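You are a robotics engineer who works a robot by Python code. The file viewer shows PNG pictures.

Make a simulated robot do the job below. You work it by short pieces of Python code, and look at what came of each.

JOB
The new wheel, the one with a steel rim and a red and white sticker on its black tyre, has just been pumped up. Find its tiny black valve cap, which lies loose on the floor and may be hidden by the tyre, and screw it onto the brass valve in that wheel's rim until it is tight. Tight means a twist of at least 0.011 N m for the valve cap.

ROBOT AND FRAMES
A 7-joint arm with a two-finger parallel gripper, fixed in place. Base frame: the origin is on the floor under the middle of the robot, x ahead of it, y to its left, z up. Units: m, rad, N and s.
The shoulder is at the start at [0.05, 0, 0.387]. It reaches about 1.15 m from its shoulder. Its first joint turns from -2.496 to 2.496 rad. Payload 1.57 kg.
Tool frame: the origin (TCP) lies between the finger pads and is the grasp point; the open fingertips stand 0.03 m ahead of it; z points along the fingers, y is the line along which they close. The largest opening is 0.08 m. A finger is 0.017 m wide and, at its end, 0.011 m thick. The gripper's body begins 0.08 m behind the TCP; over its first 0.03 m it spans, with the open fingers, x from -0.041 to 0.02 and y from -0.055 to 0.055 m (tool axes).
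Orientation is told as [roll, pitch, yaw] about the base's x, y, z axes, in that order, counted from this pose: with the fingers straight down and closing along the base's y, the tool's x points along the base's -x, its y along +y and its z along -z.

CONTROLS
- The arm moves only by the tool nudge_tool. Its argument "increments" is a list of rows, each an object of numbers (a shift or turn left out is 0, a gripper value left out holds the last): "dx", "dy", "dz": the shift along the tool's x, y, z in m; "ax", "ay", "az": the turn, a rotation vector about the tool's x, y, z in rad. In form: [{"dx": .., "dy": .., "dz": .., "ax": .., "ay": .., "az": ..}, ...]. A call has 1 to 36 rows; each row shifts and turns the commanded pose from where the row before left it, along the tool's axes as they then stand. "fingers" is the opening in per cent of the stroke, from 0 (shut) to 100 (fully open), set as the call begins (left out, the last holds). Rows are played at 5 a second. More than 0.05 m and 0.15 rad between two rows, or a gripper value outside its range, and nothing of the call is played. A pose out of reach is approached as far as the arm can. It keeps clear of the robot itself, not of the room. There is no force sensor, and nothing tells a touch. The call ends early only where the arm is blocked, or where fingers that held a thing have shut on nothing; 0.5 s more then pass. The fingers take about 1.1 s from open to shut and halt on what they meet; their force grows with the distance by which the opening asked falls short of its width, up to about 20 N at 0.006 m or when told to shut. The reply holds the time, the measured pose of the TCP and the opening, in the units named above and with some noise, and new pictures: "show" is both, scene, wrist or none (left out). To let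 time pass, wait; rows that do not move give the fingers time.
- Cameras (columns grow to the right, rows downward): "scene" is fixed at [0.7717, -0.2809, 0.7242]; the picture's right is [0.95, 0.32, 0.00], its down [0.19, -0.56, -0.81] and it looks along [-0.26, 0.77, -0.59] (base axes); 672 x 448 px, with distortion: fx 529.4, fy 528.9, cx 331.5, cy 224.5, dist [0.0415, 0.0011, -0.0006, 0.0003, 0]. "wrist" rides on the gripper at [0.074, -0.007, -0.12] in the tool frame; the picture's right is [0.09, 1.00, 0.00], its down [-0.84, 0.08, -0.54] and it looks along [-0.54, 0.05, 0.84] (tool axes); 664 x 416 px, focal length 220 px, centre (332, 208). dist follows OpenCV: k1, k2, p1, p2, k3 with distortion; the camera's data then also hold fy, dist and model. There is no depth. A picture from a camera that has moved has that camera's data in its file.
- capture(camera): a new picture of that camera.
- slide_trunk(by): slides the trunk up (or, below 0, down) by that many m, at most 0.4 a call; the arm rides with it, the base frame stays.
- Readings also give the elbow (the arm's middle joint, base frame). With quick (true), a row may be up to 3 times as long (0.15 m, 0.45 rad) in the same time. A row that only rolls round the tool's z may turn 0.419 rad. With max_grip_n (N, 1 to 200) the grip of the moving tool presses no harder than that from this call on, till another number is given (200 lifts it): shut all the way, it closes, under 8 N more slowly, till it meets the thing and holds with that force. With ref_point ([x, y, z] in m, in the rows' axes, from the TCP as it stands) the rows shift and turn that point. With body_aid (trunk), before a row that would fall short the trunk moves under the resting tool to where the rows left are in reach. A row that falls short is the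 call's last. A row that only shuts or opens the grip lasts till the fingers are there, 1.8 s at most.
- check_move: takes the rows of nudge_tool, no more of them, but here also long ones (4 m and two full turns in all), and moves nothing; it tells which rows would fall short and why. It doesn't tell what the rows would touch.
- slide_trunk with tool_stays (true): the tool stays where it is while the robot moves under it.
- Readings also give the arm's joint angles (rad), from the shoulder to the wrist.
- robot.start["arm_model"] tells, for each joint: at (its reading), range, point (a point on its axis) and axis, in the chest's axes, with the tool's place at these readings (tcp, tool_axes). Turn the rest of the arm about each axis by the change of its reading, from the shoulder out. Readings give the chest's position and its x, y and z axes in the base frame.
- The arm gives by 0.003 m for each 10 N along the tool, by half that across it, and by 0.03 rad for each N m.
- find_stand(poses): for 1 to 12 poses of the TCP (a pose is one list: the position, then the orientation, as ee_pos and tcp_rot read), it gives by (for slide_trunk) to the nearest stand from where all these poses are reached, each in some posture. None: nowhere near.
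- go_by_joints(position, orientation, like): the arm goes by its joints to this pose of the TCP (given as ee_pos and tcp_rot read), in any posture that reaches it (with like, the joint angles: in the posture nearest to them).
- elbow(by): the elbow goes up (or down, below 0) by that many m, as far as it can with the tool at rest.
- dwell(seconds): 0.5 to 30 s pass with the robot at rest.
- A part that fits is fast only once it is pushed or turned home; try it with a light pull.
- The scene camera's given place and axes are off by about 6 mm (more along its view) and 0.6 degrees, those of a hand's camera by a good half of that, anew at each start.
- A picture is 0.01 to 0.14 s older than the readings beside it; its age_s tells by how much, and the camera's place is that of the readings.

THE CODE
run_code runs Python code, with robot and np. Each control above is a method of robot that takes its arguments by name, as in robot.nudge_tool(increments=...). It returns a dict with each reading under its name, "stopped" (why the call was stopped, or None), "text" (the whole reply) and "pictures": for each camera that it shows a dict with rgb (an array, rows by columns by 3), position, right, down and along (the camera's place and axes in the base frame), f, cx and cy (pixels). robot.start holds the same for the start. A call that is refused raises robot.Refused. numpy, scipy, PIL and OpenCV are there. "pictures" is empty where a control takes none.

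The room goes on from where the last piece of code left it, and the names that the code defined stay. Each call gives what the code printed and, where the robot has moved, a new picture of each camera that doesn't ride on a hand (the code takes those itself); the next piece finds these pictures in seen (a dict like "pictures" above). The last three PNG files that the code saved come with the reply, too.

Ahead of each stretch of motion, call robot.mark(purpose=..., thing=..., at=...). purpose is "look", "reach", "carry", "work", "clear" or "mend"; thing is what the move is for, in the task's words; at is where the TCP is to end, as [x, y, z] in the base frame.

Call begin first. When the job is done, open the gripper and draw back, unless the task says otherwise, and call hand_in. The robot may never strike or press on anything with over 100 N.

Request:
begin()

```text
The code runs in /workdir/runs/start0.
clock: 0.0
ee_pos: [0.2153, 0.4115, 0.3]
tcp_rot: [-0.002, 0.001, -0.001]
gripper_width: 0.08
joint angles: [-1.19, 0.192, 0.007, 0.532, -0.028, 0.145, 1.208]
elbow: [0.1843, 0.3246, 0.7784]
trunk travel left (down, up): [-0.107, 0.103]
chest position: [0.0006, 0.0017, 0.4724]
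chest axes: [[1.0, 0.0004, -0.0003], [-0.0004, 1.0, -0.0033], [0.0003, 0.0033, 1.0]]
at 0 s; pictures: scene
```

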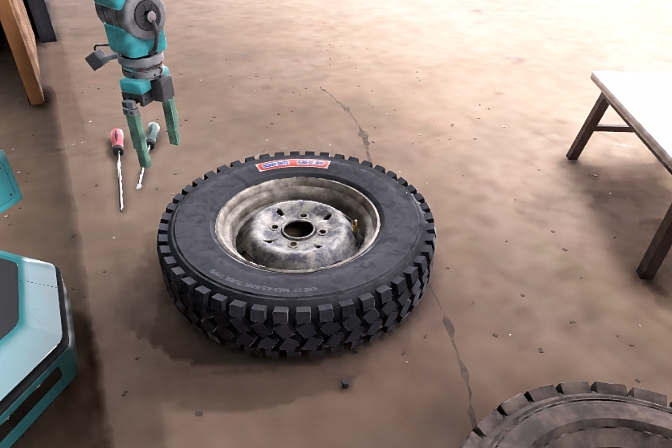

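```python
from PIL import Image
import cv2
s=robot.start
for k,v in s.items():
    if k!='pictures': print(k, v)
print(s['pictures'].keys())
def sh(p):
    print({k:(v if k!='rgb' else v.shape) for k,v in p.items()})
sc=robot.capture(camera='scene'); print(sc.keys())
sc=sc['pictures']['scene']; sh(sc)
w=robot.capture(camera='wrist')['pictures']['wrist']; sh(w)
def save(img,name,box=None,k=2):
    if isinstance(img,dict): img=img['rgb']
    im=Image.fromarray(np.clip(img,0,255).astype(np.uint8))
    if box: im=im.crop(box)
    im=im.resize((int(im.width*k),int(im.height*k)),Image.BICUBIC); im.save(name)
save(sc,'a.png'); save(w,'b.png'); save(sc,'c.png',(320,200,390,260),12)
```

```text
stopped None
text clock: 0.0
ee_pos: [0.2153, 0.4115, 0.3]
tcp_rot: [-0.002, 0.001, -0.001]
gripper_width: 0.08
joint angles: [-1.19, 0.192, 0.007, 0.532, -0.028, 0.145, 1.208]
elbow: [0.1843, 0.3246, 0.7784]
trunk travel left (down, up): [-0.107, 0.103]
chest position: [0.0006, 0.0017, 0.4724]
chest axes: [[1.0, 0.0004, -0.0003], [-0.0004, 1.0, -0.0033], [0.0003, 0.0033, 1.0]]
clock 0.0
ee_pos [0.2153, 0.4115, 0.3]
tcp_rot [-0.002, 0.001, -0.001]
gripper_width 0.08
joint angles [-1.19, 0.192, 0.007, 0.532, -0.028, 0.145, 1.208]
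elbow [0.1843, 0.3246, 0.7784]
trunk travel left (down, up) [-0.107, 0.103]
chest position [0.0006, 0.0017, 0.4724]
chest axes [[1.0, 0.0004, -0.0003], [-0.0004, 1.0, -0.0033], [0.0003, 0.0033, 1.0]]
arm_model {'at': [-1.19014, 0.19146, 0.00768, 0.53233, -0.02862, 0.14521, 1.20724], 'range': [[-2.46091, 2.46091], [-0.41888, 0.64577], [-0.62832, 0.62832], [-0.29671, 0.64577], [-2.86234, 2.86234], [-0.68068, 0.68068], [-3.00197, 3.00197]], 'point': [[0.0499, -0.0013, -0.0847], [0.0649, 0.0357, 0.1378], [0.0944, 0.1077, 0.2589], [0.184, 0.3244, 0.3066], [0.1948, 0.3532, 0.2416], [0.2154, 0.4082, 0.0444], [0.2154, 0.4086, -0.0156]], 'axis': [[0.0003, 0.0033, -1.0], [-2.7852, 1.1147, 0.0028], [0.6242, 1.5622, -1.0816], [-3.7008, 1.5169, 0.0554], [0.1503, 0.3997, -0.9043], [-2.8044, 1.0656, 0.0049], [0.0004, 0.0056, -1.0]], 'slides': [False, False, False, False, False, False, False], 'tcp': [0.2154, 0.4094, -0.1706], 'tool_axes': [[-1.0, -0.0004, -0.0004], [-0.0004, 1.0, 0.0056], [0.0004, 0.0056, -1.0]]}
dict_keys(['scene', 'wrist'])
dict_keys(['stopped', 'text', 'taken', 'pictures'])
{'position': array([ 0.7717, -0.2809,  0.7242]), 'right': array([0.9483, 0.3173, 0.    ]), 'down': array([ 0.1873, -0.5598, -0.8072]), 'along': array([-0.2562,  0.7655, -0.5903]), 'f': 529.4, 'cx': 331.5, 'cy': 224.5, 'fy': 528.9, 'dist': array([ 0.0415,  0.0011, -0.0006,  0.0003,  0.    ]), 'model': 'radial', 'age_s': 0.043, 'rgb': (448, 672, 3)}
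{'position': array([0.1411, 0.4054, 0.4196]), 'right': array([-0.0949,  0.9955, -0.001 ]), 'down': array([0.8376, 0.0803, 0.5404]), 'along': array([ 0.538 ,  0.0505, -0.8414]), 'f': 220.5, 'cx': 332.0, 'cy': 208.0, 'age_s': 0.04, 'rgb': (416, 664, 3)}
at 0 s; pictures: a.png, b.png, c.png
```

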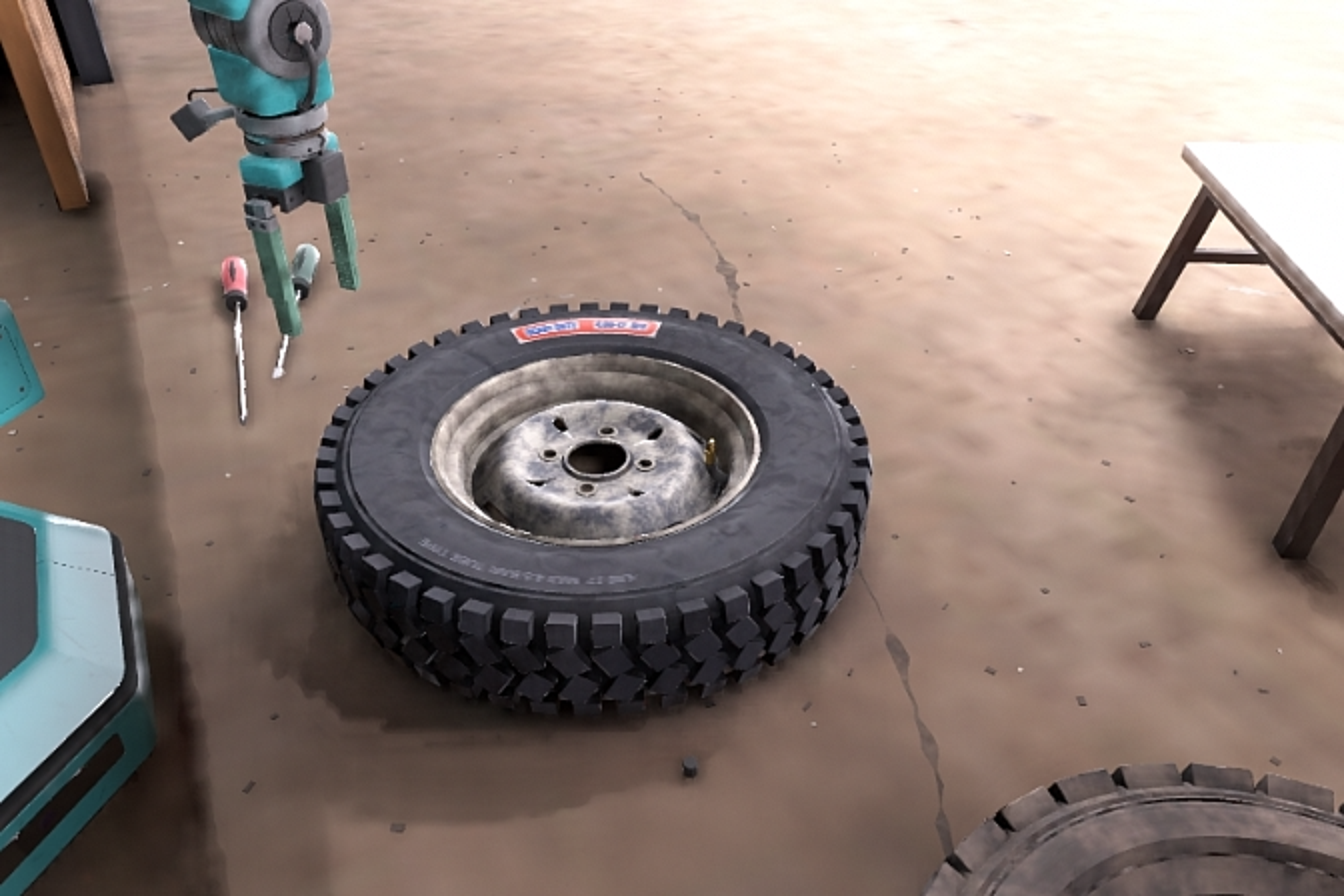

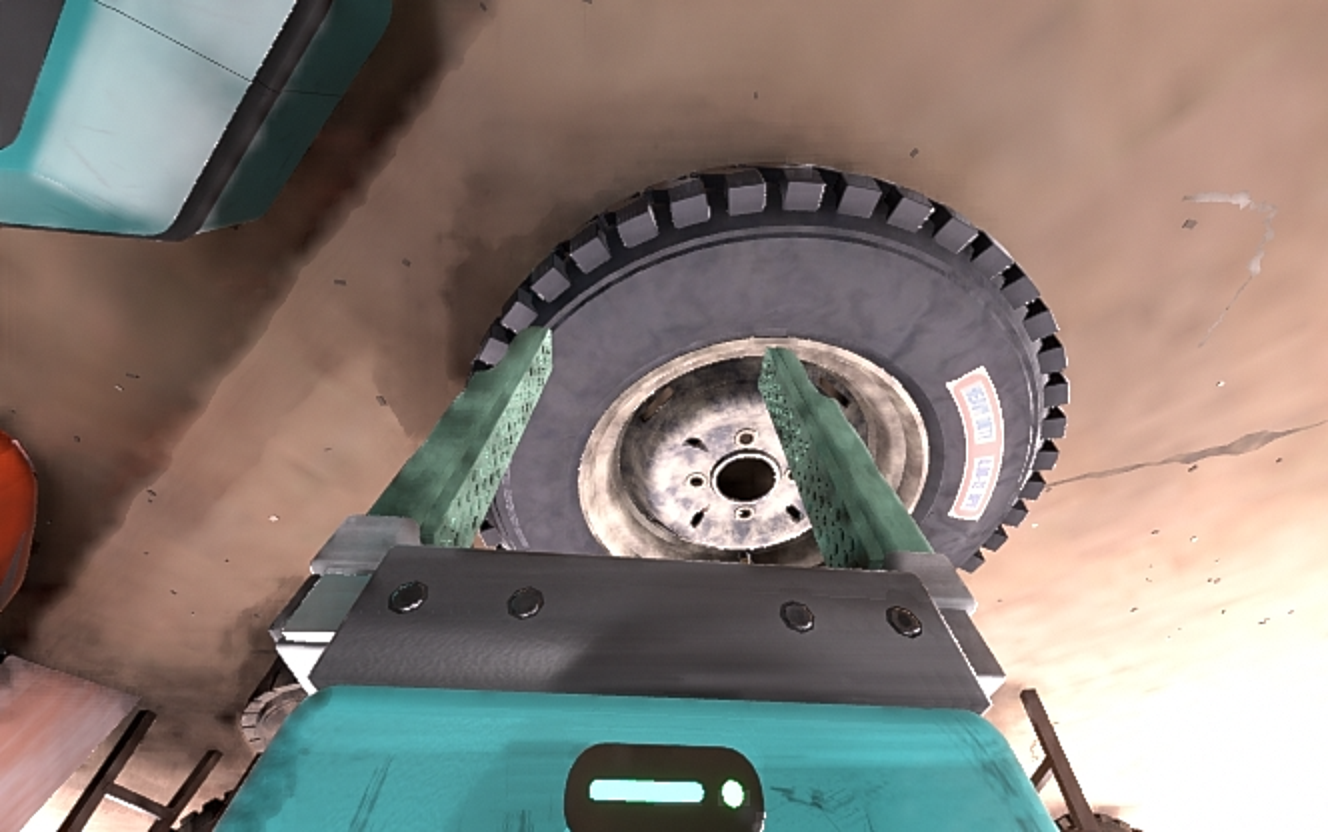

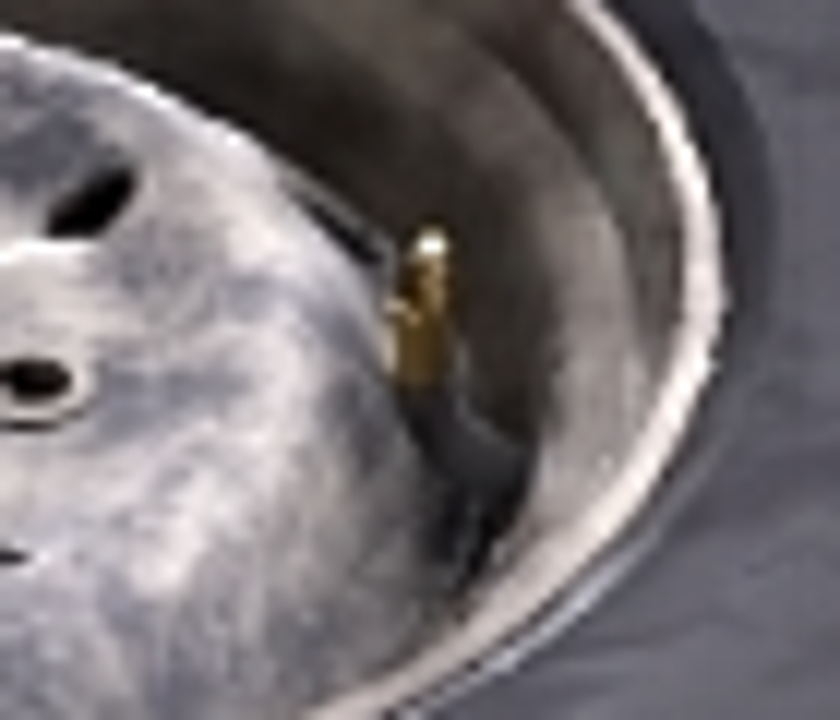

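```python
from scipy.spatial.transform import Rotation as Rot
from scipy.optimize import least_squares
np.set_printoptions(precision=4,suppress=True,linewidth=150)
def cap(cam,n=1):
    ps=[robot.capture(camera=cam)['pictures'][cam] for _ in range(n)]
    p=dict(ps[-1]); p['rgb']=np.mean([q['rgb'].astype(float) for q in ps],0)
    for k in ['position','right','down','along']: p[k]=np.mean([q[k] for q in ps],0)
    return p
def Km(p): return np.array([[p['f'],0,p['cx']],[0,p.get('fy',p['f']),p['cy']],[0,0,1.]])
def ray(p,u,v):
    x=cv2.undistortPoints(np.array([[[u,v]]],float),Km(p),np.array(p.get('dist',np.zeros(5)),float))[0,0]
    d=x[0]*p['right']+x[1]*p['down']+p['along']; return d/np.linalg.norm(d)
def atz(p,u,v,z):
    d=ray(p,u,v); return p['position']+d*(z-p['position'][2])/d[2]
def proj(p,X):
    X=np.atleast_2d(X)-p['position']; C=np.stack([X@p['right'],X@p['down'],X@p['along']],1)
    return cv2.projectPoints(C,np.zeros(3),np.zeros(3),Km(p),np.array(p.get('dist',np.zeros(5)),float))[0][:,0]
def tri(obs):
    A=np.zeros((3,3));b=np.zeros(3)
    for p,u,v in obs:
        d=ray(p,u,v);M=np.eye(3)-np.outer(d,d);A+=M;b+=M@p['position']
    X=np.linalg.solve(A,b); return X,[proj(p,X)[0]-[u,v] for p,u,v in obs]
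S0=cap('scene',12); W0=cap('wrist',12)
save(S0,'a.png',(324,369,364,399),24); save(S0,'b.png',(336,212,376,247),24); save(W0,'c.png',(330,205,420,295),10)
print(atz(S0,344.5,385,0.005))
print(tri([(S0,298.5,229),(W0,372.5,238.5)]))
print(tri([(S0,356,220.5),(W0,374.5,277)]))
```

```text
[0.6197 0.2396 0.005 ]
(array([0.4304, 0.5184, 0.0755]), [array([-1.2708,  1.4592]), array([1.2849, 1.5041])])
(array([0.5385, 0.5479, 0.0915]), [array([-3.7671,  5.5238]), array([3.8514, 5.0681])])
at 0 s; pictures: a.png, b.png, c.png
```

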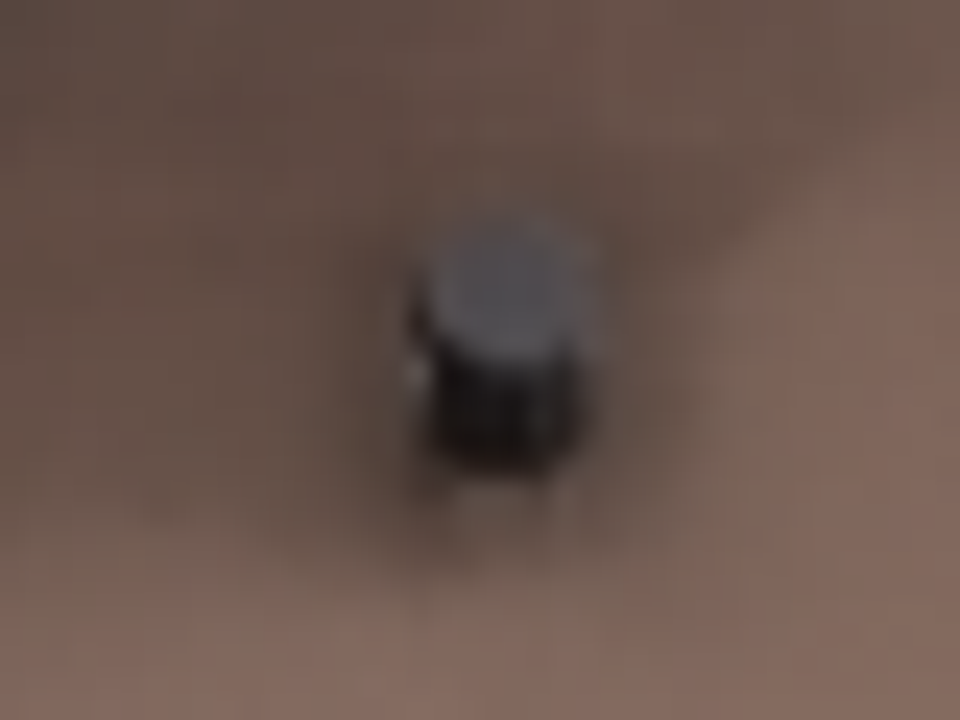

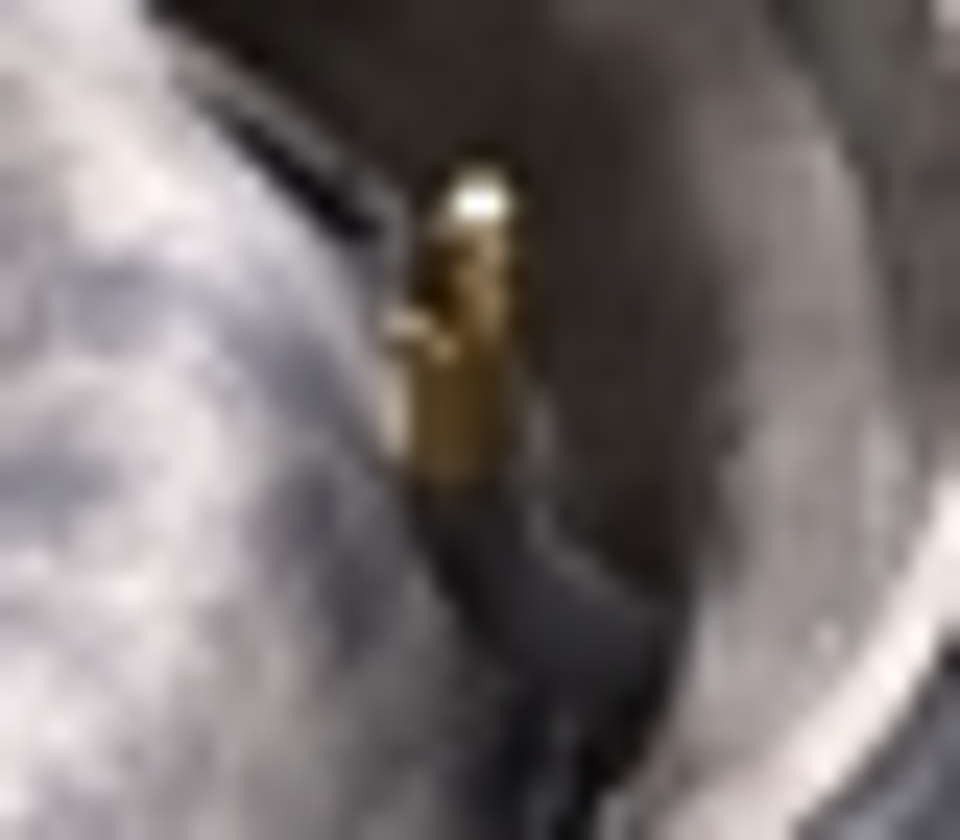

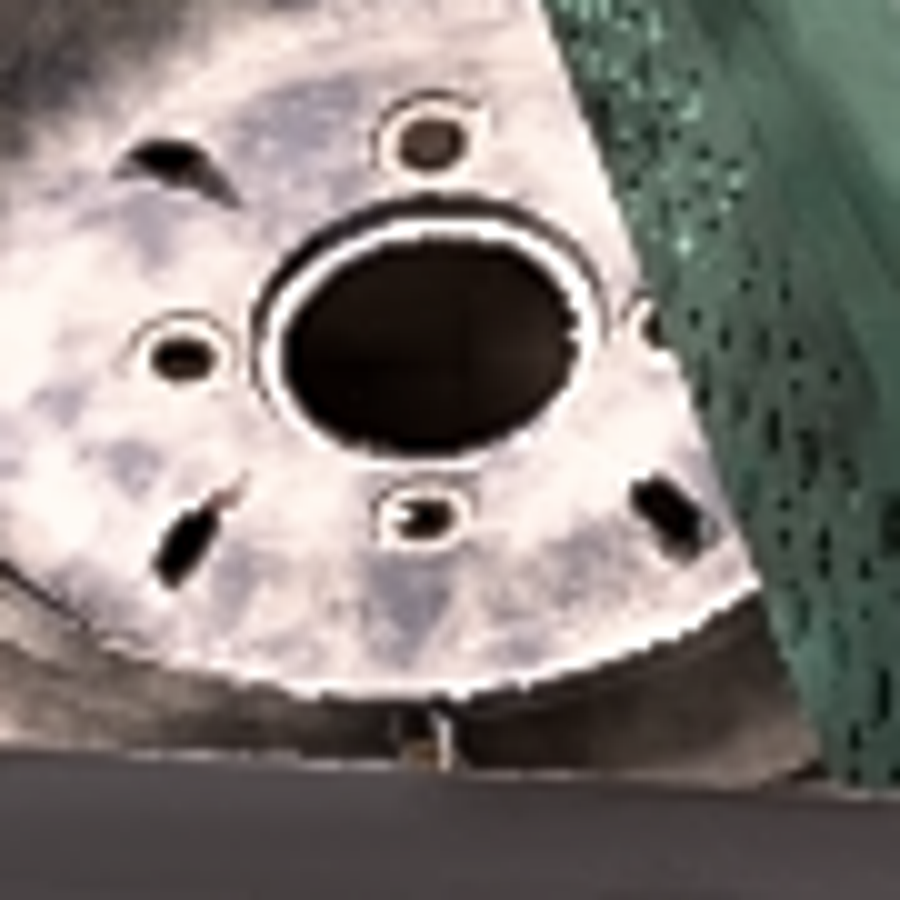

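```python
R0=np.diag([-1.,1,-1])
def Rof(rpy): return Rot.from_euler('xyz',rpy).as_matrix()@R0
def rpy(R): return Rot.from_matrix(R@R0).as_euler('xyz')
cmdP=np.array(s['ee_pos']); cmdR=Rof(s['tcp_rot'])
def rows_for(poses,P=None,R=None):
    P=cmdP if P is None else P; R=cmdR if R is None else R
    rows=[]
    for p,r in poses:
        d=R.T@(p-P); a=Rot.from_matrix(R.T@r).as_rotvec()
        rows.append(dict(dx=d[0],dy=d[1],dz=d[2],ax=a[0],ay=a[1],az=a[2])); P,R=p,r
    return [{k:float(round(v,7)) for k,v in r.items()} for r in rows]
log=[]
def play(poses,**kw):
    global cmdP,cmdR,last
    last=robot.nudge_tool(increments=rows_for(poses),**kw)
    cmdP,cmdR=np.array(poses[-1][0]),poses[-1][1]
    log.append((cmdP.copy(),cmdR.copy(),last))
    print(last['text']); print('cmd',cmdP,rpy(cmdR),'stopped',last['stopped'])
    return last
# rim edge circle
def fitcirc(obs,x0):
    def f(x): return [np.linalg.norm(atz(p,u,v,x[2])[:2]-x[:2])-x[3] for p,u,v in obs]
    r=least_squares(f,x0); return r.x,r.fun
print(fitcirc([(S0,215,228),(S0,380,225),(S0,297,176.5),(S0,290,272),(W0,290,240),(W0,464,225),(W0,385,168.5)],[.43,.52,.1,.15]))
print(fitcirc([(S0,157.5,240),(S0,436,235),(S0,300,151),(S0,290,322),(W0,534,195),(W0,395,84),(W0,280,122)],[.43,.52,.1,.25]))
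print(robot.find_stand(poses=[[.62,.24,.033,0,0,1.855],[.545,.53,.14,0,0,-2.6],[.545,.53,.14,0,0,0],[.58,.4,.22,0,0,2.5]]))
P0=cmdP.copy()
def bez(pts,t):
    pts=[np.array(p,float) for p in pts]
    while len(pts)>1: pts=[a*(1-t)+b*t for a,b in zip(pts[:-1],pts[1:])]
    return pts[0]
ctrl=[P0,[0.40,0.335,0.30],[0.62,0.24,0.27],[0.62,0.24,0.10]]
N=20
path=[(bez(ctrl,i/N),Rof([0,0,1.855*min(1,np.interp(i,[0,8,17],[0,1.08/1.855,1]))])) for i in range(1,N+1)]
for p,r in path: print(p,rpy(r)[2].round(2), np.linalg.norm(p[:2]-[.43,.52]).round(3))
print(robot.check_move(increments=rows_for(path+[(np.array([.62,.24,.033]),path[-1][1])]))['text'])
```

```text
(array([0.4311, 0.5185, 0.1052, 0.1645]), array([-0.0025,  0.002 , -0.0001, -0.0028,  0.0014, -0.0025,  0.0044]))
(array([0.4318, 0.5153, 0.1086, 0.2776]), array([-0.0095, -0.0024,  0.0041,  0.0033, -0.0035,  0.004 ,  0.0039]))
{'stopped': None, 'text': 'by: 0.0', 'by': 0.0, 'pictures': {}}
[0.2432 0.3999 0.2998] 0.14 0.222
[0.2715 0.3881 0.299 ] 0.27 0.206
[0.2999 0.3762 0.2976] 0.41 0.194
[0.3283 0.3643 0.2955] 0.54 0.186
[0.3565 0.3524 0.2927] 0.68 0.183
[0.3842 0.3407 0.2889] 0.81 0.185
[0.4113 0.3292 0.2843] 0.94 0.192
[0.4375 0.3181 0.2786] 1.08 0.202
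[0.4628 0.3073 0.2718] 1.17 0.215
[0.4869 0.2971 0.2637] 1.25 0.23
[0.5096 0.2874 0.2545] 1.34 0.246
[0.5307 0.2783 0.2438] 1.42 0.262
[0.5501 0.27   0.2318] 1.51 0.277
[0.5675 0.2626 0.2182] 1.6 0.292
[0.5827 0.256  0.203 ] 1.68 0.305
[0.5956 0.2505 0.1861] 1.77 0.316
[0.606  0.246  0.1674] 1.86 0.326
[0.6137 0.2427 0.1469] 1.86 0.333
[0.6184 0.2407 0.1245] 1.86 0.337
[0.62 0.24 0.1 ] 1.86 0.338
every row is in reach
at 0 s; pictures: scene
```

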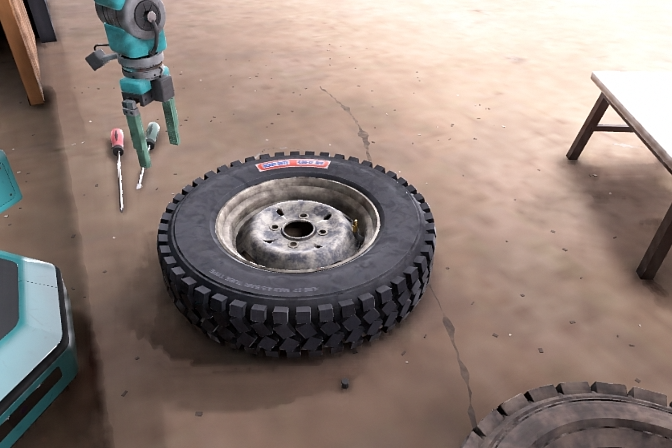

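```python
YG=2.17
path=[(bez(ctrl,i/N),Rof([0,0,np.interp(i,[0,8,17],[0,1.08,YG])])) for i in range(1,N+1)]
robot.mark(purpose='reach',thing='valve cap',at=[0.62,0.24,0.034])
play(path[:8])
W1=cap('wrist',10); S1=cap('scene',6); sh(W1)
V=np.array([.548,.53,.10]); u,v=proj(W1,V)[0]; print(u,v)
save(W1,'a.png'); save(W1,'b.png',(int(u)-30,int(v)-30,int(u)+30,int(v)+30),16)
print(robot.capture(camera='wrist')['text'])
```

```text
clock: 2.2
ee_pos: [0.4373, 0.3178, 0.2742]
tcp_rot: [0.001, -0.004, 1.081]
gripper_width: 0.08
joint angles: [-0.855, 0.234, 0.262, 0.464, -0.703, 0.208, 0.019]
elbow: [0.3791, 0.2067, 0.7353]
joints allow a turn about the tool's z of: [3.84, -3.142]
trunk travel left (down, up): [-0.107, 0.103]
chest position: [-0.0003, 0.0007, 0.4725]
chest axes: [[1.0, 0.0, -0.0016], [0.0, 1.0, -0.0027], [0.0016, 0.0027, 1.0]]
cmd [0.4375 0.3181 0.2786] [0.   0.   1.08] stopped None
{'position': array([0.4072, 0.251 , 0.3961]), 'right': array([-0.9214,  0.3888, -0.0021]), 'down': array([0.3253, 0.7736, 0.5438]), 'along': array([ 0.2129,  0.5004, -0.8392]), 'f': 220.5, 'cx': 332.0, 'cy': 208.0, 'age_s': 0.02, 'rgb': (416, 664, 3)}
321.11615901537675 261.0673869695737
taken
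at 2 s; pictures: scene, a.png, b.png
```

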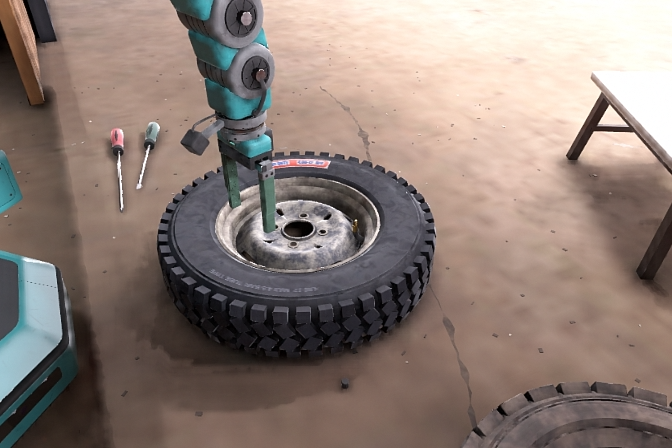

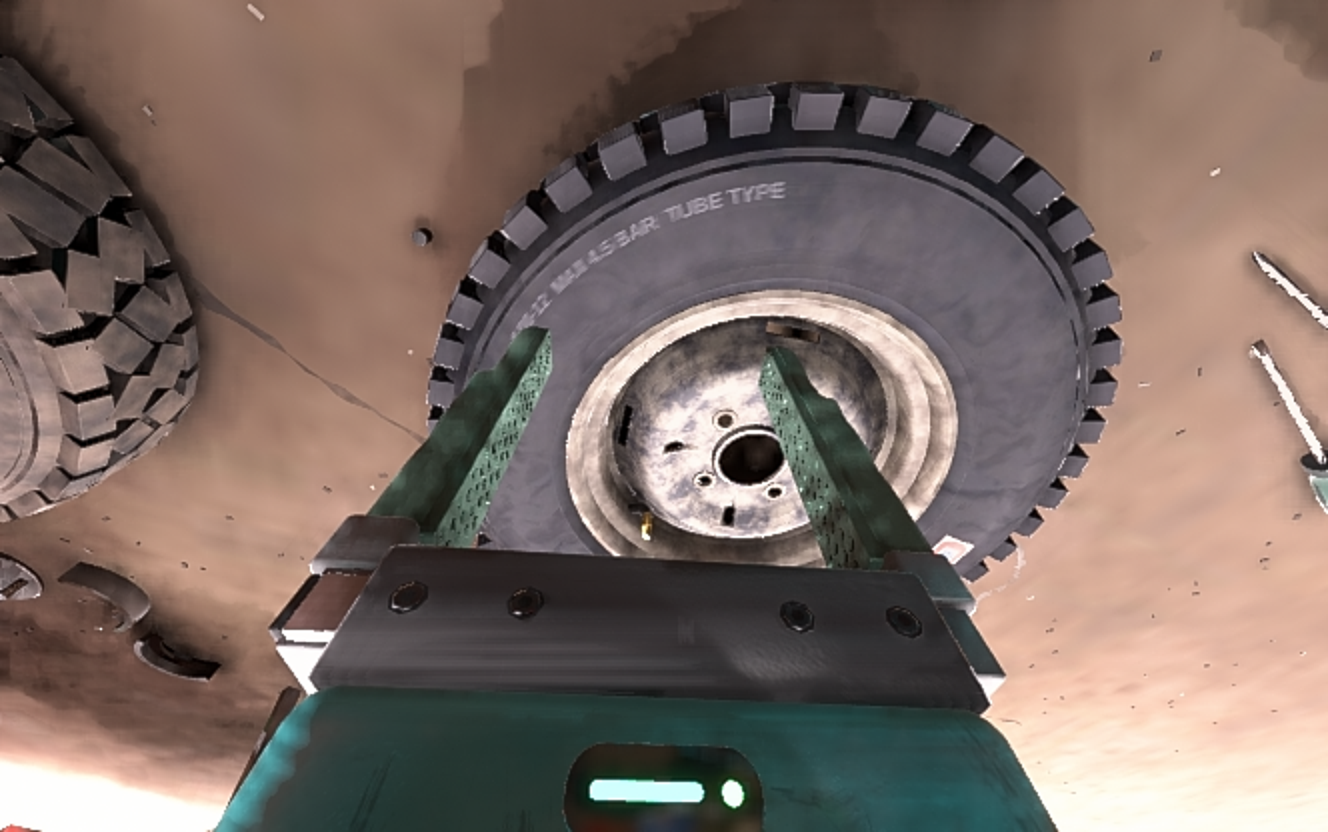

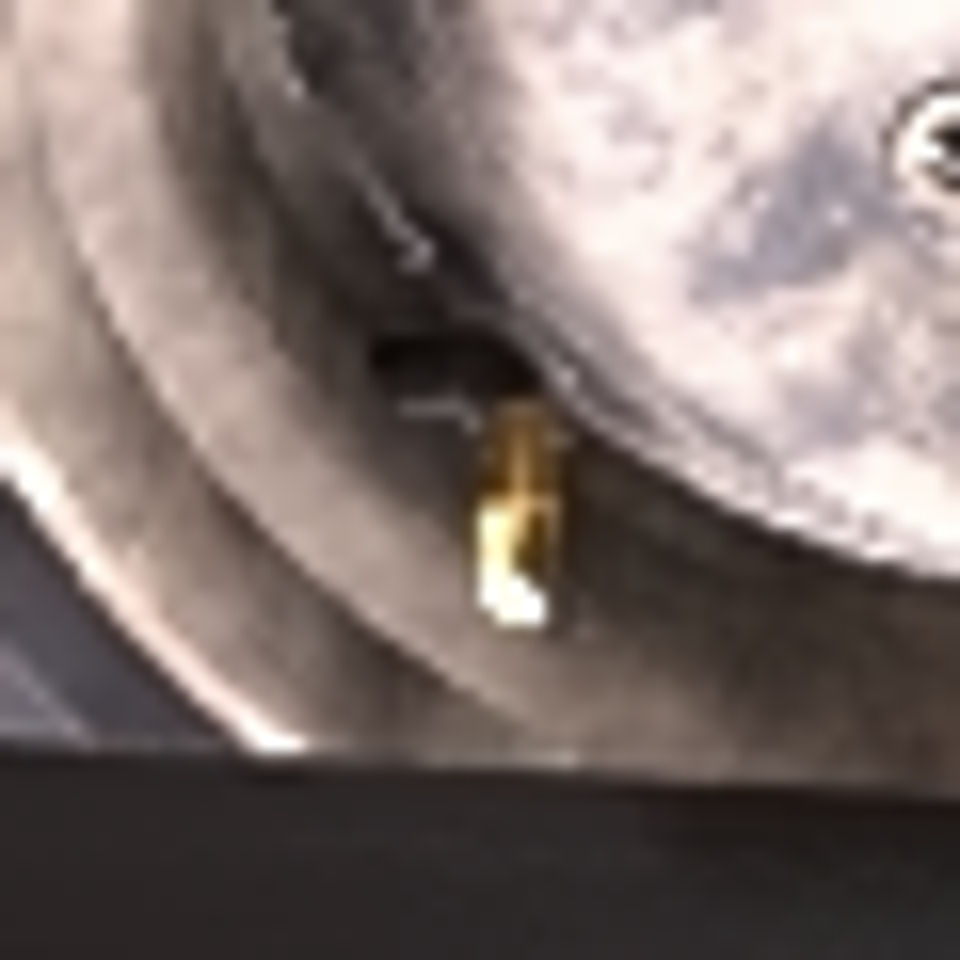

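```python
for i in range(5):
    p=robot.capture(camera='wrist')['pictures']['wrist']; print(p['position'],p['along'],p['right'])
W1=cap('wrist',10)
def camR(p): return np.stack([p['right'],p['down'],p['along']],1)
w0=s['pictures']['wrist']
Rs=Rof(s['tcp_rot']); cT=Rs.T@(w0['position']-s['ee_pos']); cR=Rs.T@camR(w0); print(cT,cR)
def toolpose(p):
    R=Rot.from_matrix(camR(p)@cR.T).as_matrix(); return p['position']-R@cT,R
P,R=toolpose(W1); print(P,rpy(R))
save(W1,'a.png',(196,104,226,134),30); save(W1,'b.png',(310,195,400,285),10); save(S0,'c.png',(265,200,365,260),12)
```

```text
[0.4072 0.251  0.3961] [ 0.2129  0.5004 -0.8392] [-0.9214  0.3888 -0.0021]
[0.4072 0.251  0.3961] [ 0.2129  0.5004 -0.8392] [-0.9214  0.3888 -0.0021]
[0.4072 0.251  0.3961] [ 0.2129  0.5004 -0.8392] [-0.9214  0.3888 -0.0021]
[0.4072 0.251  0.3961] [ 0.2129  0.5004 -0.8392] [-0.9214  0.3888 -0.0021]
[0.4072 0.251  0.3961] [ 0.2129  0.5004 -0.8392] [-0.9214  0.3888 -0.0021]
[ 0.0743 -0.0064 -0.1195] [[ 0.0959 -0.837  -0.5388]
 [ 0.9954  0.0801  0.0527]
 [-0.0009 -0.5414  0.8408]]
[0.4373 0.3196 0.2768] [-0.0027 -0.0032  1.0755]
at 2 s; pictures: a.png, b.png, c.png
```

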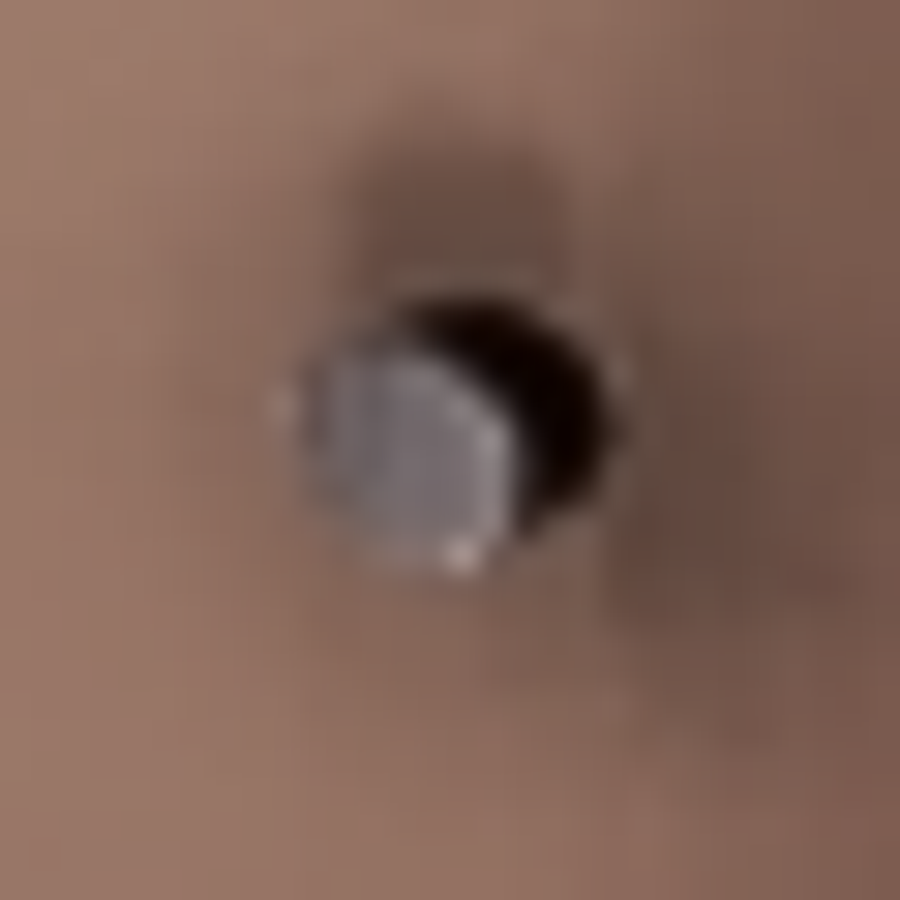

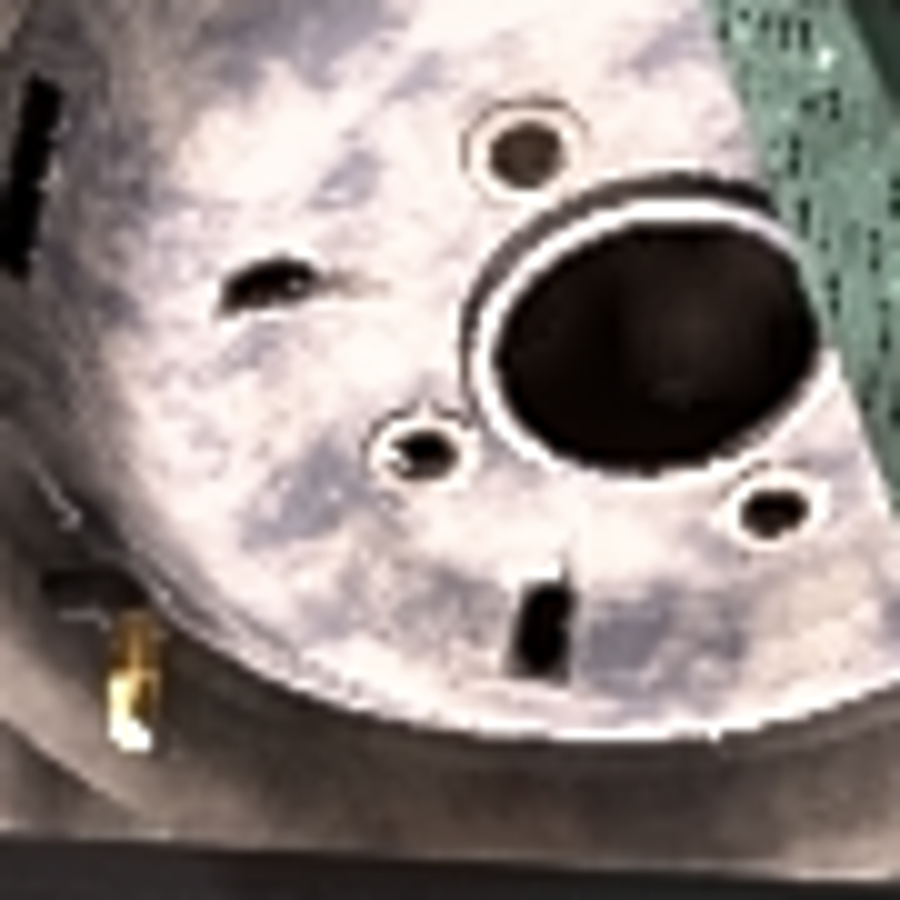

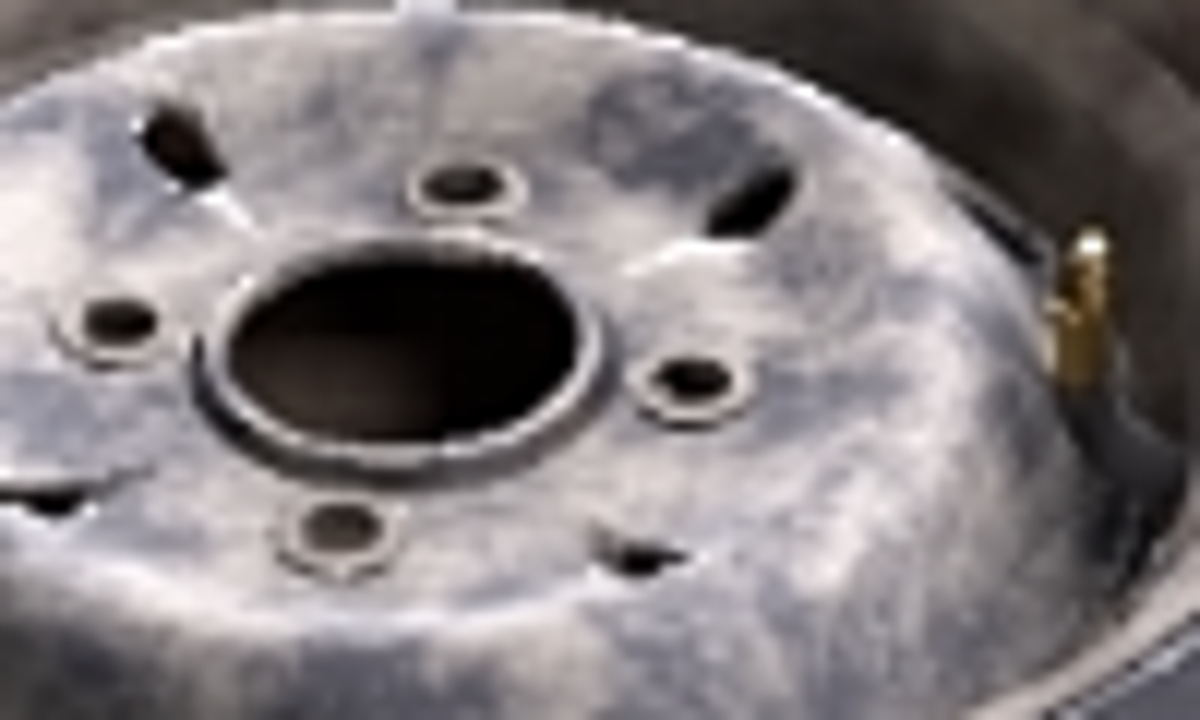

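```python
views={'S':S0,'W0':W0,'W1':W1}
obs={'S':dict(A=(293.5,243.8),B=(322.7,231.5),C=(303.6,215.3),D=(275,226.8),H=(298.7,229.1),V=(355.9,220.4),K=(345.1,381.0),Vb=(354.9,231.5)),
'W0':dict(D=(373.3,219.3),A=(348.4,240.8),B=(372.3,256.9),H=(373.0,239.7)),
'W1':dict(A=(362.6,210.5),B=(352.2,240.5),C=(387.4,246.1),H=(375.5,229.5),V=(323.1,268.7),K=(209.7,119.3),Vb=(323.7,257.5))}
def adj(p,x,isS,e=np.zeros(6)):
    q=dict(p)
    if isS:
        R=Rot.from_rotvec(x[3:6]).as_matrix()@camR(p); q['position']=p['position']+x[0:3]
    else:
        P,Rt=toolpose(p); P=P+e[:3]; Rt=Rot.from_rotvec(e[3:]).as_matrix()@Rt
        R=Rt@Rot.from_rotvec(x[9:12]).as_matrix()@cR; q['position']=P+Rt@(cT+x[6:9]); q['P']=P;q['R']=Rt
    q['right'],q['down'],q['along']=R.T; return q
def BA(extra=None,verbose=True):
    global X,pts,cams
    names=[n for n in sorted({n for o in obs.values() for n in o}) if sum(n in o for o in obs.values())>1]
    vs=[v for v in obs if v!='S']
    x0=np.concatenate([np.zeros(12+6*len(vs))]+[tri([(views[v],*obs[v][n]) for v in obs if n in obs[v]])[0] for n in names])
    def un(x):
        c={'S':adj(S0,x,True)}
        for i,v in enumerate(vs): c[v]=adj(views[v],x,False,x[12+6*i:18+6*i])
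        return c,dict(zip(names,x[12+6*len(vs):].reshape(-1,3)))
    def f(x):
        c,P=un(x)
        r=[x[0:3]/.006,x[3:6]/.008,x[6:9]/.003,x[9:12]/.005]
        for i in range(len(vs)): r+=[x[12+6*i:15+6*i]/.0005,x[15+6*i:18+6*i]/.002]
        for v in obs:
            ns=[n for n in obs[v] if n in P]
            r.append(((proj(c[v],np.array([P[n] for n in ns]))-np.array([obs[v][n] for n in ns]))/.35).ravel())
        if extra: r.append(np.ravel(extra(x,c,P)))
        return np.concatenate(r)
    r=least_squares(f,x0,x_scale=.001,diff_step=None); X=r.x; cams,pts=un(X)
    sd=np.sqrt(np.diag(np.linalg.inv(r.jac.T@r.jac)))
    if verbose:
        print('cost',r.cost,'scene',X[:6],'wrist',X[6:12],'sd',sd[6:12])
        for i,v in enumerate(vs): print(v,X[12+6*i:18+6*i])
        for i,n in enumerate(names): print(n,pts[n],sd[12+6*len(vs)+3*i:][:3],[ (v,(proj(cams[v],pts[n])[0]-obs[v][n]).round(1).tolist()) for v in obs if n in obs[v]])
BA()
```

```text
cost 2.9467898656395732 scene [ 0.001  -0.0014  0.0014  0.0005 -0.0074  0.0087] wrist [-0.0008  0.0022  0.0003 -0.004   0.0003  0.0024] sd [0.0021 0.0021 0.0029 0.0043 0.0047 0.0041]
W0 [ 0.0001  0.      0.      0.     -0.0003 -0.    ]
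W1 [-0.0001 -0.     -0.     -0.0001  0.0006 -0.0004]
A [0.439  0.4702 0.0751] [0.0014 0.0014 0.0047] [('S', [-0.1, 0.2]), ('W0', [0.0, 0.1]), ('W1', [0.1, 0.1])]
B [0.4796 0.5278 0.0751] [0.0014 0.0016 0.0048] [('S', [-0.1, 0.1]), ('W0', [0.0, 0.0]), ('W1', [-0.0, 0.0])]
C [0.4215 0.5696 0.0739] [0.0015 0.003  0.0056] [('S', [-0.0, 0.1]), ('W1', [-0.0, 0.1])]
D [0.3812 0.5108 0.0744] [0.0015 0.0014 0.0049] [('S', [-0.1, 0.1]), ('W0', [0.1, 0.1])]
H [0.4307 0.5194 0.0753] [0.0014 0.0014 0.0048] [('S', [0.1, -0.1]), ('W0', [-0.1, -0.2]), ('W1', [-0.0, 0.1])]
K [0.6208 0.2431 0.0082] [0.0022 0.0027 0.0042] [('S', [0.0, -0.0]), ('W1', [0.0, -0.0])]
V [0.5454 0.5407 0.1107] [0.0016 0.0022 0.0046] [('S', [0.1, -0.2]), ('W1', [-0.0, -0.2])]
Vb [0.5446 0.5397 0.0834] [0.0016 0.0022 0.0048] [('S', [0.0, -0.1]), ('W1', [0.0, -0.1])]
at 2 s; pictures: none, as the robot has not moved
```

```python
p2=[(p+np.array([0,0.003,-0.025])*((i+1)/12)**2,r) for i,(p,r) in enumerate(path[8:])]
play(p2,fingers=40)
W2=cap('wrist',10); S2=cap('scene',8)
P,R=toolpose(W2); print(P,rpy(R))
u,v=proj(adj(W2,X,False),pts['K'])[0]; print(u,v)
save(W2,'a.png'); save(W2,'b.png',(280,120,380,200),10); save(S2,'c.png',(300,320,390,400),10)
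```

```text
clock: 5.2
ee_pos: [0.6194, 0.2437, 0.0722]
tcp_rot: [-0.004, -0.002, 2.171]
gripper_width: 0.0316
joint angles: [-0.895, 0.483, 0.377, 0.23, -0.113, 0.244, -1.943]
elbow: [0.4804, 0.2098, 0.5216]
joints allow a turn about the tool's z of: [5.061, -1.222]
trunk travel left (down, up): [-0.107, 0.103]
chest position: [0.0001, 0.0007, 0.4727]
chest axes: [[1.0, -0.0001, -0.0026], [0.0001, 1.0, -0.0027], [0.0026, 0.0027, 1.0]]
cmd [0.62  0.243 0.075] [0.   0.   2.17] stopped None
[0.6197 0.2453 0.0733] [-0.0042 -0.0039  2.1673]
328.93763674753154 162.2205330324095
at 5 s; pictures: scene, a.png, b.png, c.png
```

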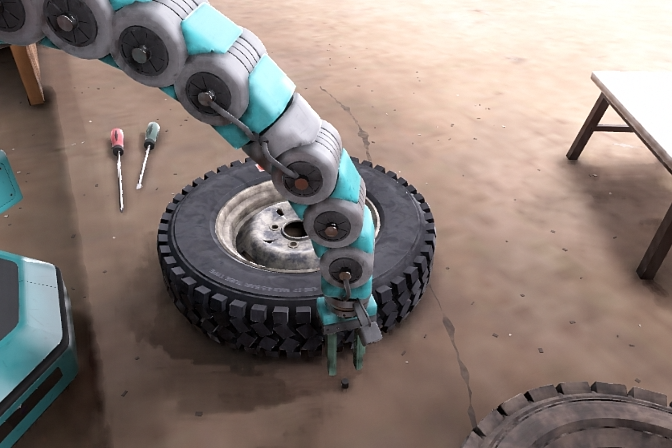

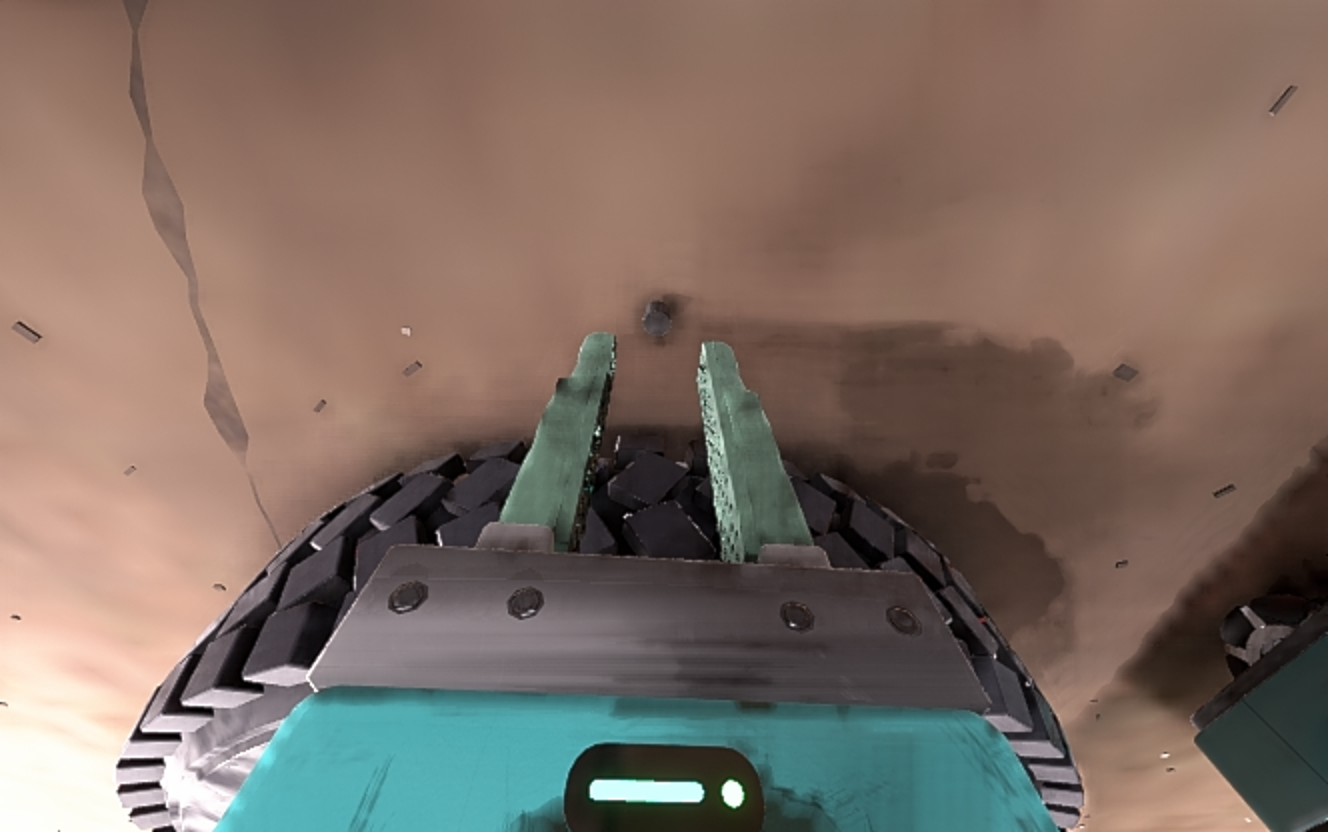

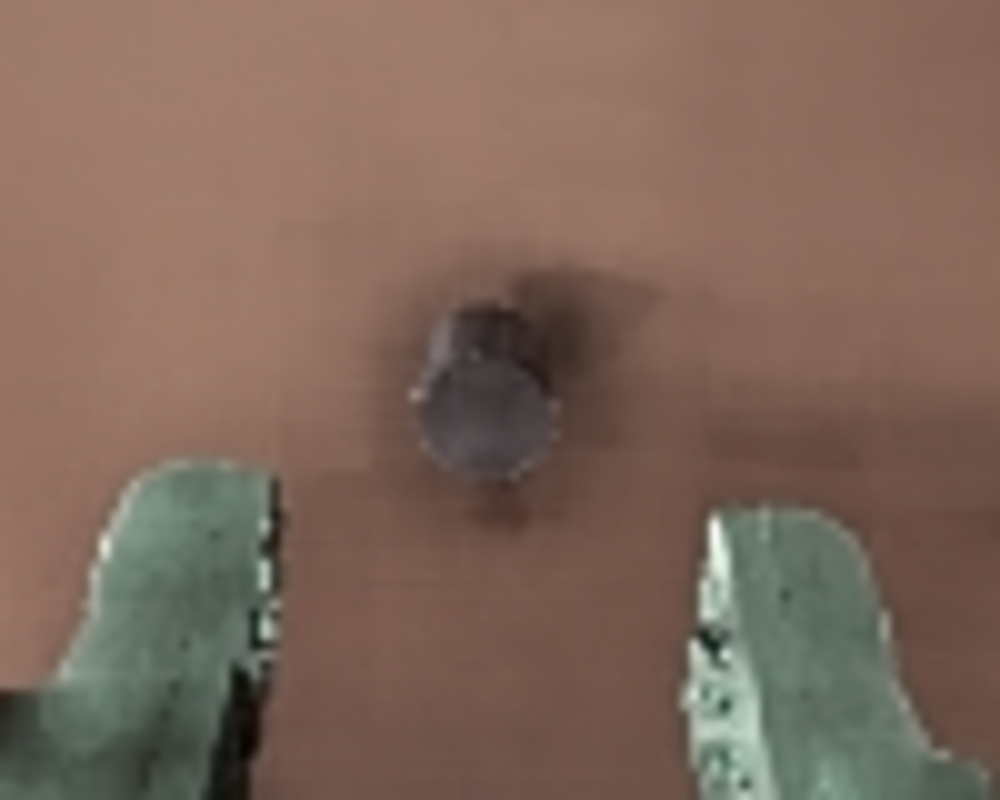

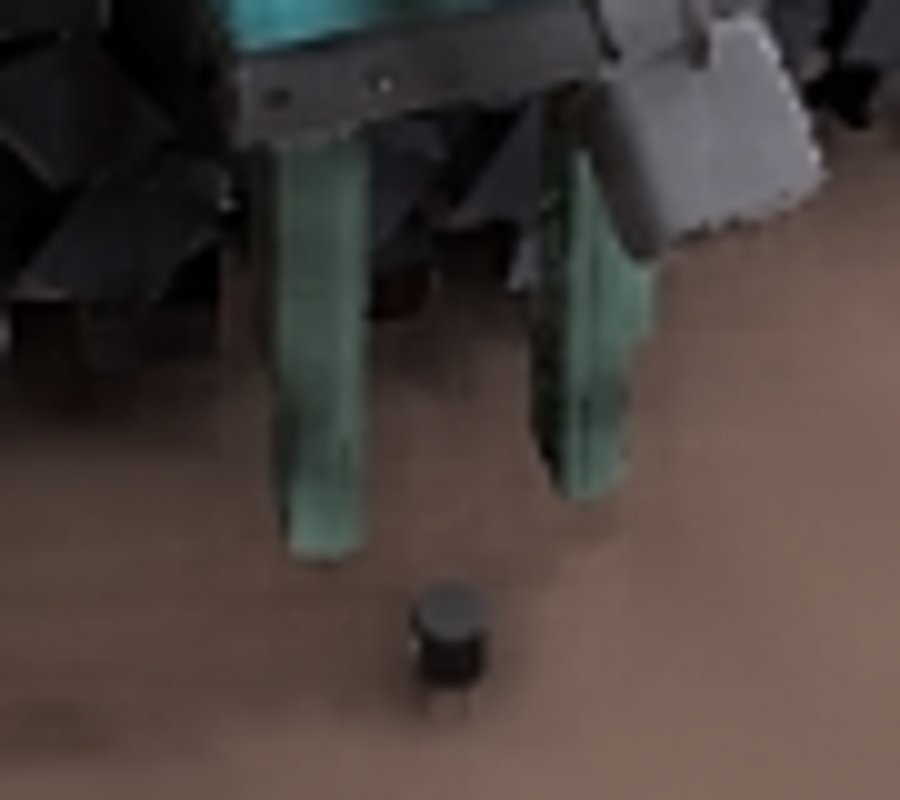

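```python
views['W2']=W2; obs['W2']=dict(K=(328.6,162.0))
BA(verbose=False)
c=cams['W2']
for y in (-.0158,.0158):
    for x in (.0085,-.0085):
        Q=c['P']+c['R']@np.array([x,y,.03]); print(x,y,proj(c,Q),proj(W2,Q),proj(cams['S'],Q))
sp=[(203,165.3),(206.3,184.3),(160,203),(562.5,186),(641.5,50),(612,245.5),(561,282),(65,235),(109.5,293.5)]
def tile(p,uv,h=8,k=9):
    u,v=int(round(uv[0])),int(round(uv[1]))
    im=Image.fromarray(np.clip(p['rgb'],0,255).astype(np.uint8)).crop((u-h,v-h,u+h,v+h)).resize((2*h*k,2*h*k),Image.BICUBIC)
    a=np.array(im); cv2.circle(a,(int((uv[0]-u+h)*k),int((uv[1]-v+h)*k)),2,(0,255,0),-1); return a
rows=[]
for vname in ['W2','W1','W0','S']:
    uvs=[proj(cams[vname],atz(c,*q,0.001))[0] for q in sp]; print(vname,np.round(uvs,1).tolist())
    rows.append(np.hstack([tile(views[vname],uv) for uv in uvs]))
Image.fromarray(np.vstack(rows)).save('a.png')
```

```text
0.0085 -0.0158 [[306.5628 170.2534]] [[310.3487 171.4956]] [[356.3999 367.7633]]
-0.0085 -0.0158 [[305.8642 190.888 ]] [[309.3996 191.9367]] [[353.253  359.4537]]
0.0085 0.0158 [[349.8088 173.94  ]] [[353.2918 175.3058]] [[337.2459 371.9758]]
-0.0085 0.0158 [[346.7957 194.1675]] [[350.0584 195.3449]] [[334.3774 363.5342]]
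W2 [[203.0, 165.3], [206.3, 184.3], [160.0, 203.0], [562.5, 186.0], [641.5, 50.0], [612.0, 245.5], [561.0, 282.0], [65.0, 235.0], [109.5, 293.5]]
W1 [[203.1, 175.7], [213.0, 181.1], [218.2, 205.7], [271.2, -45.4], [177.1, -104.4], [369.9, -118.7], [404.7, -50.9], [225.0, 250.8], [265.4, 266.4]]
W0 [[284.7, 289.3], [290.4, 287.4], [307.4, 294.3], [190.8, 204.4], [164.2, 227.6], [171.3, 147.8], [203.0, 138.5], [341.6, 309.8], [371.5, 299.6]]
S [[406.6, 361.6], [403.0, 352.6], [424.5, 335.8], [202.4, 412.7], [218.9, 475.5], [130.1, 392.6], [141.9, 358.3], [471.4, 303.3], [446.6, 268.7]]
at 5 s; pictures: a.png
```

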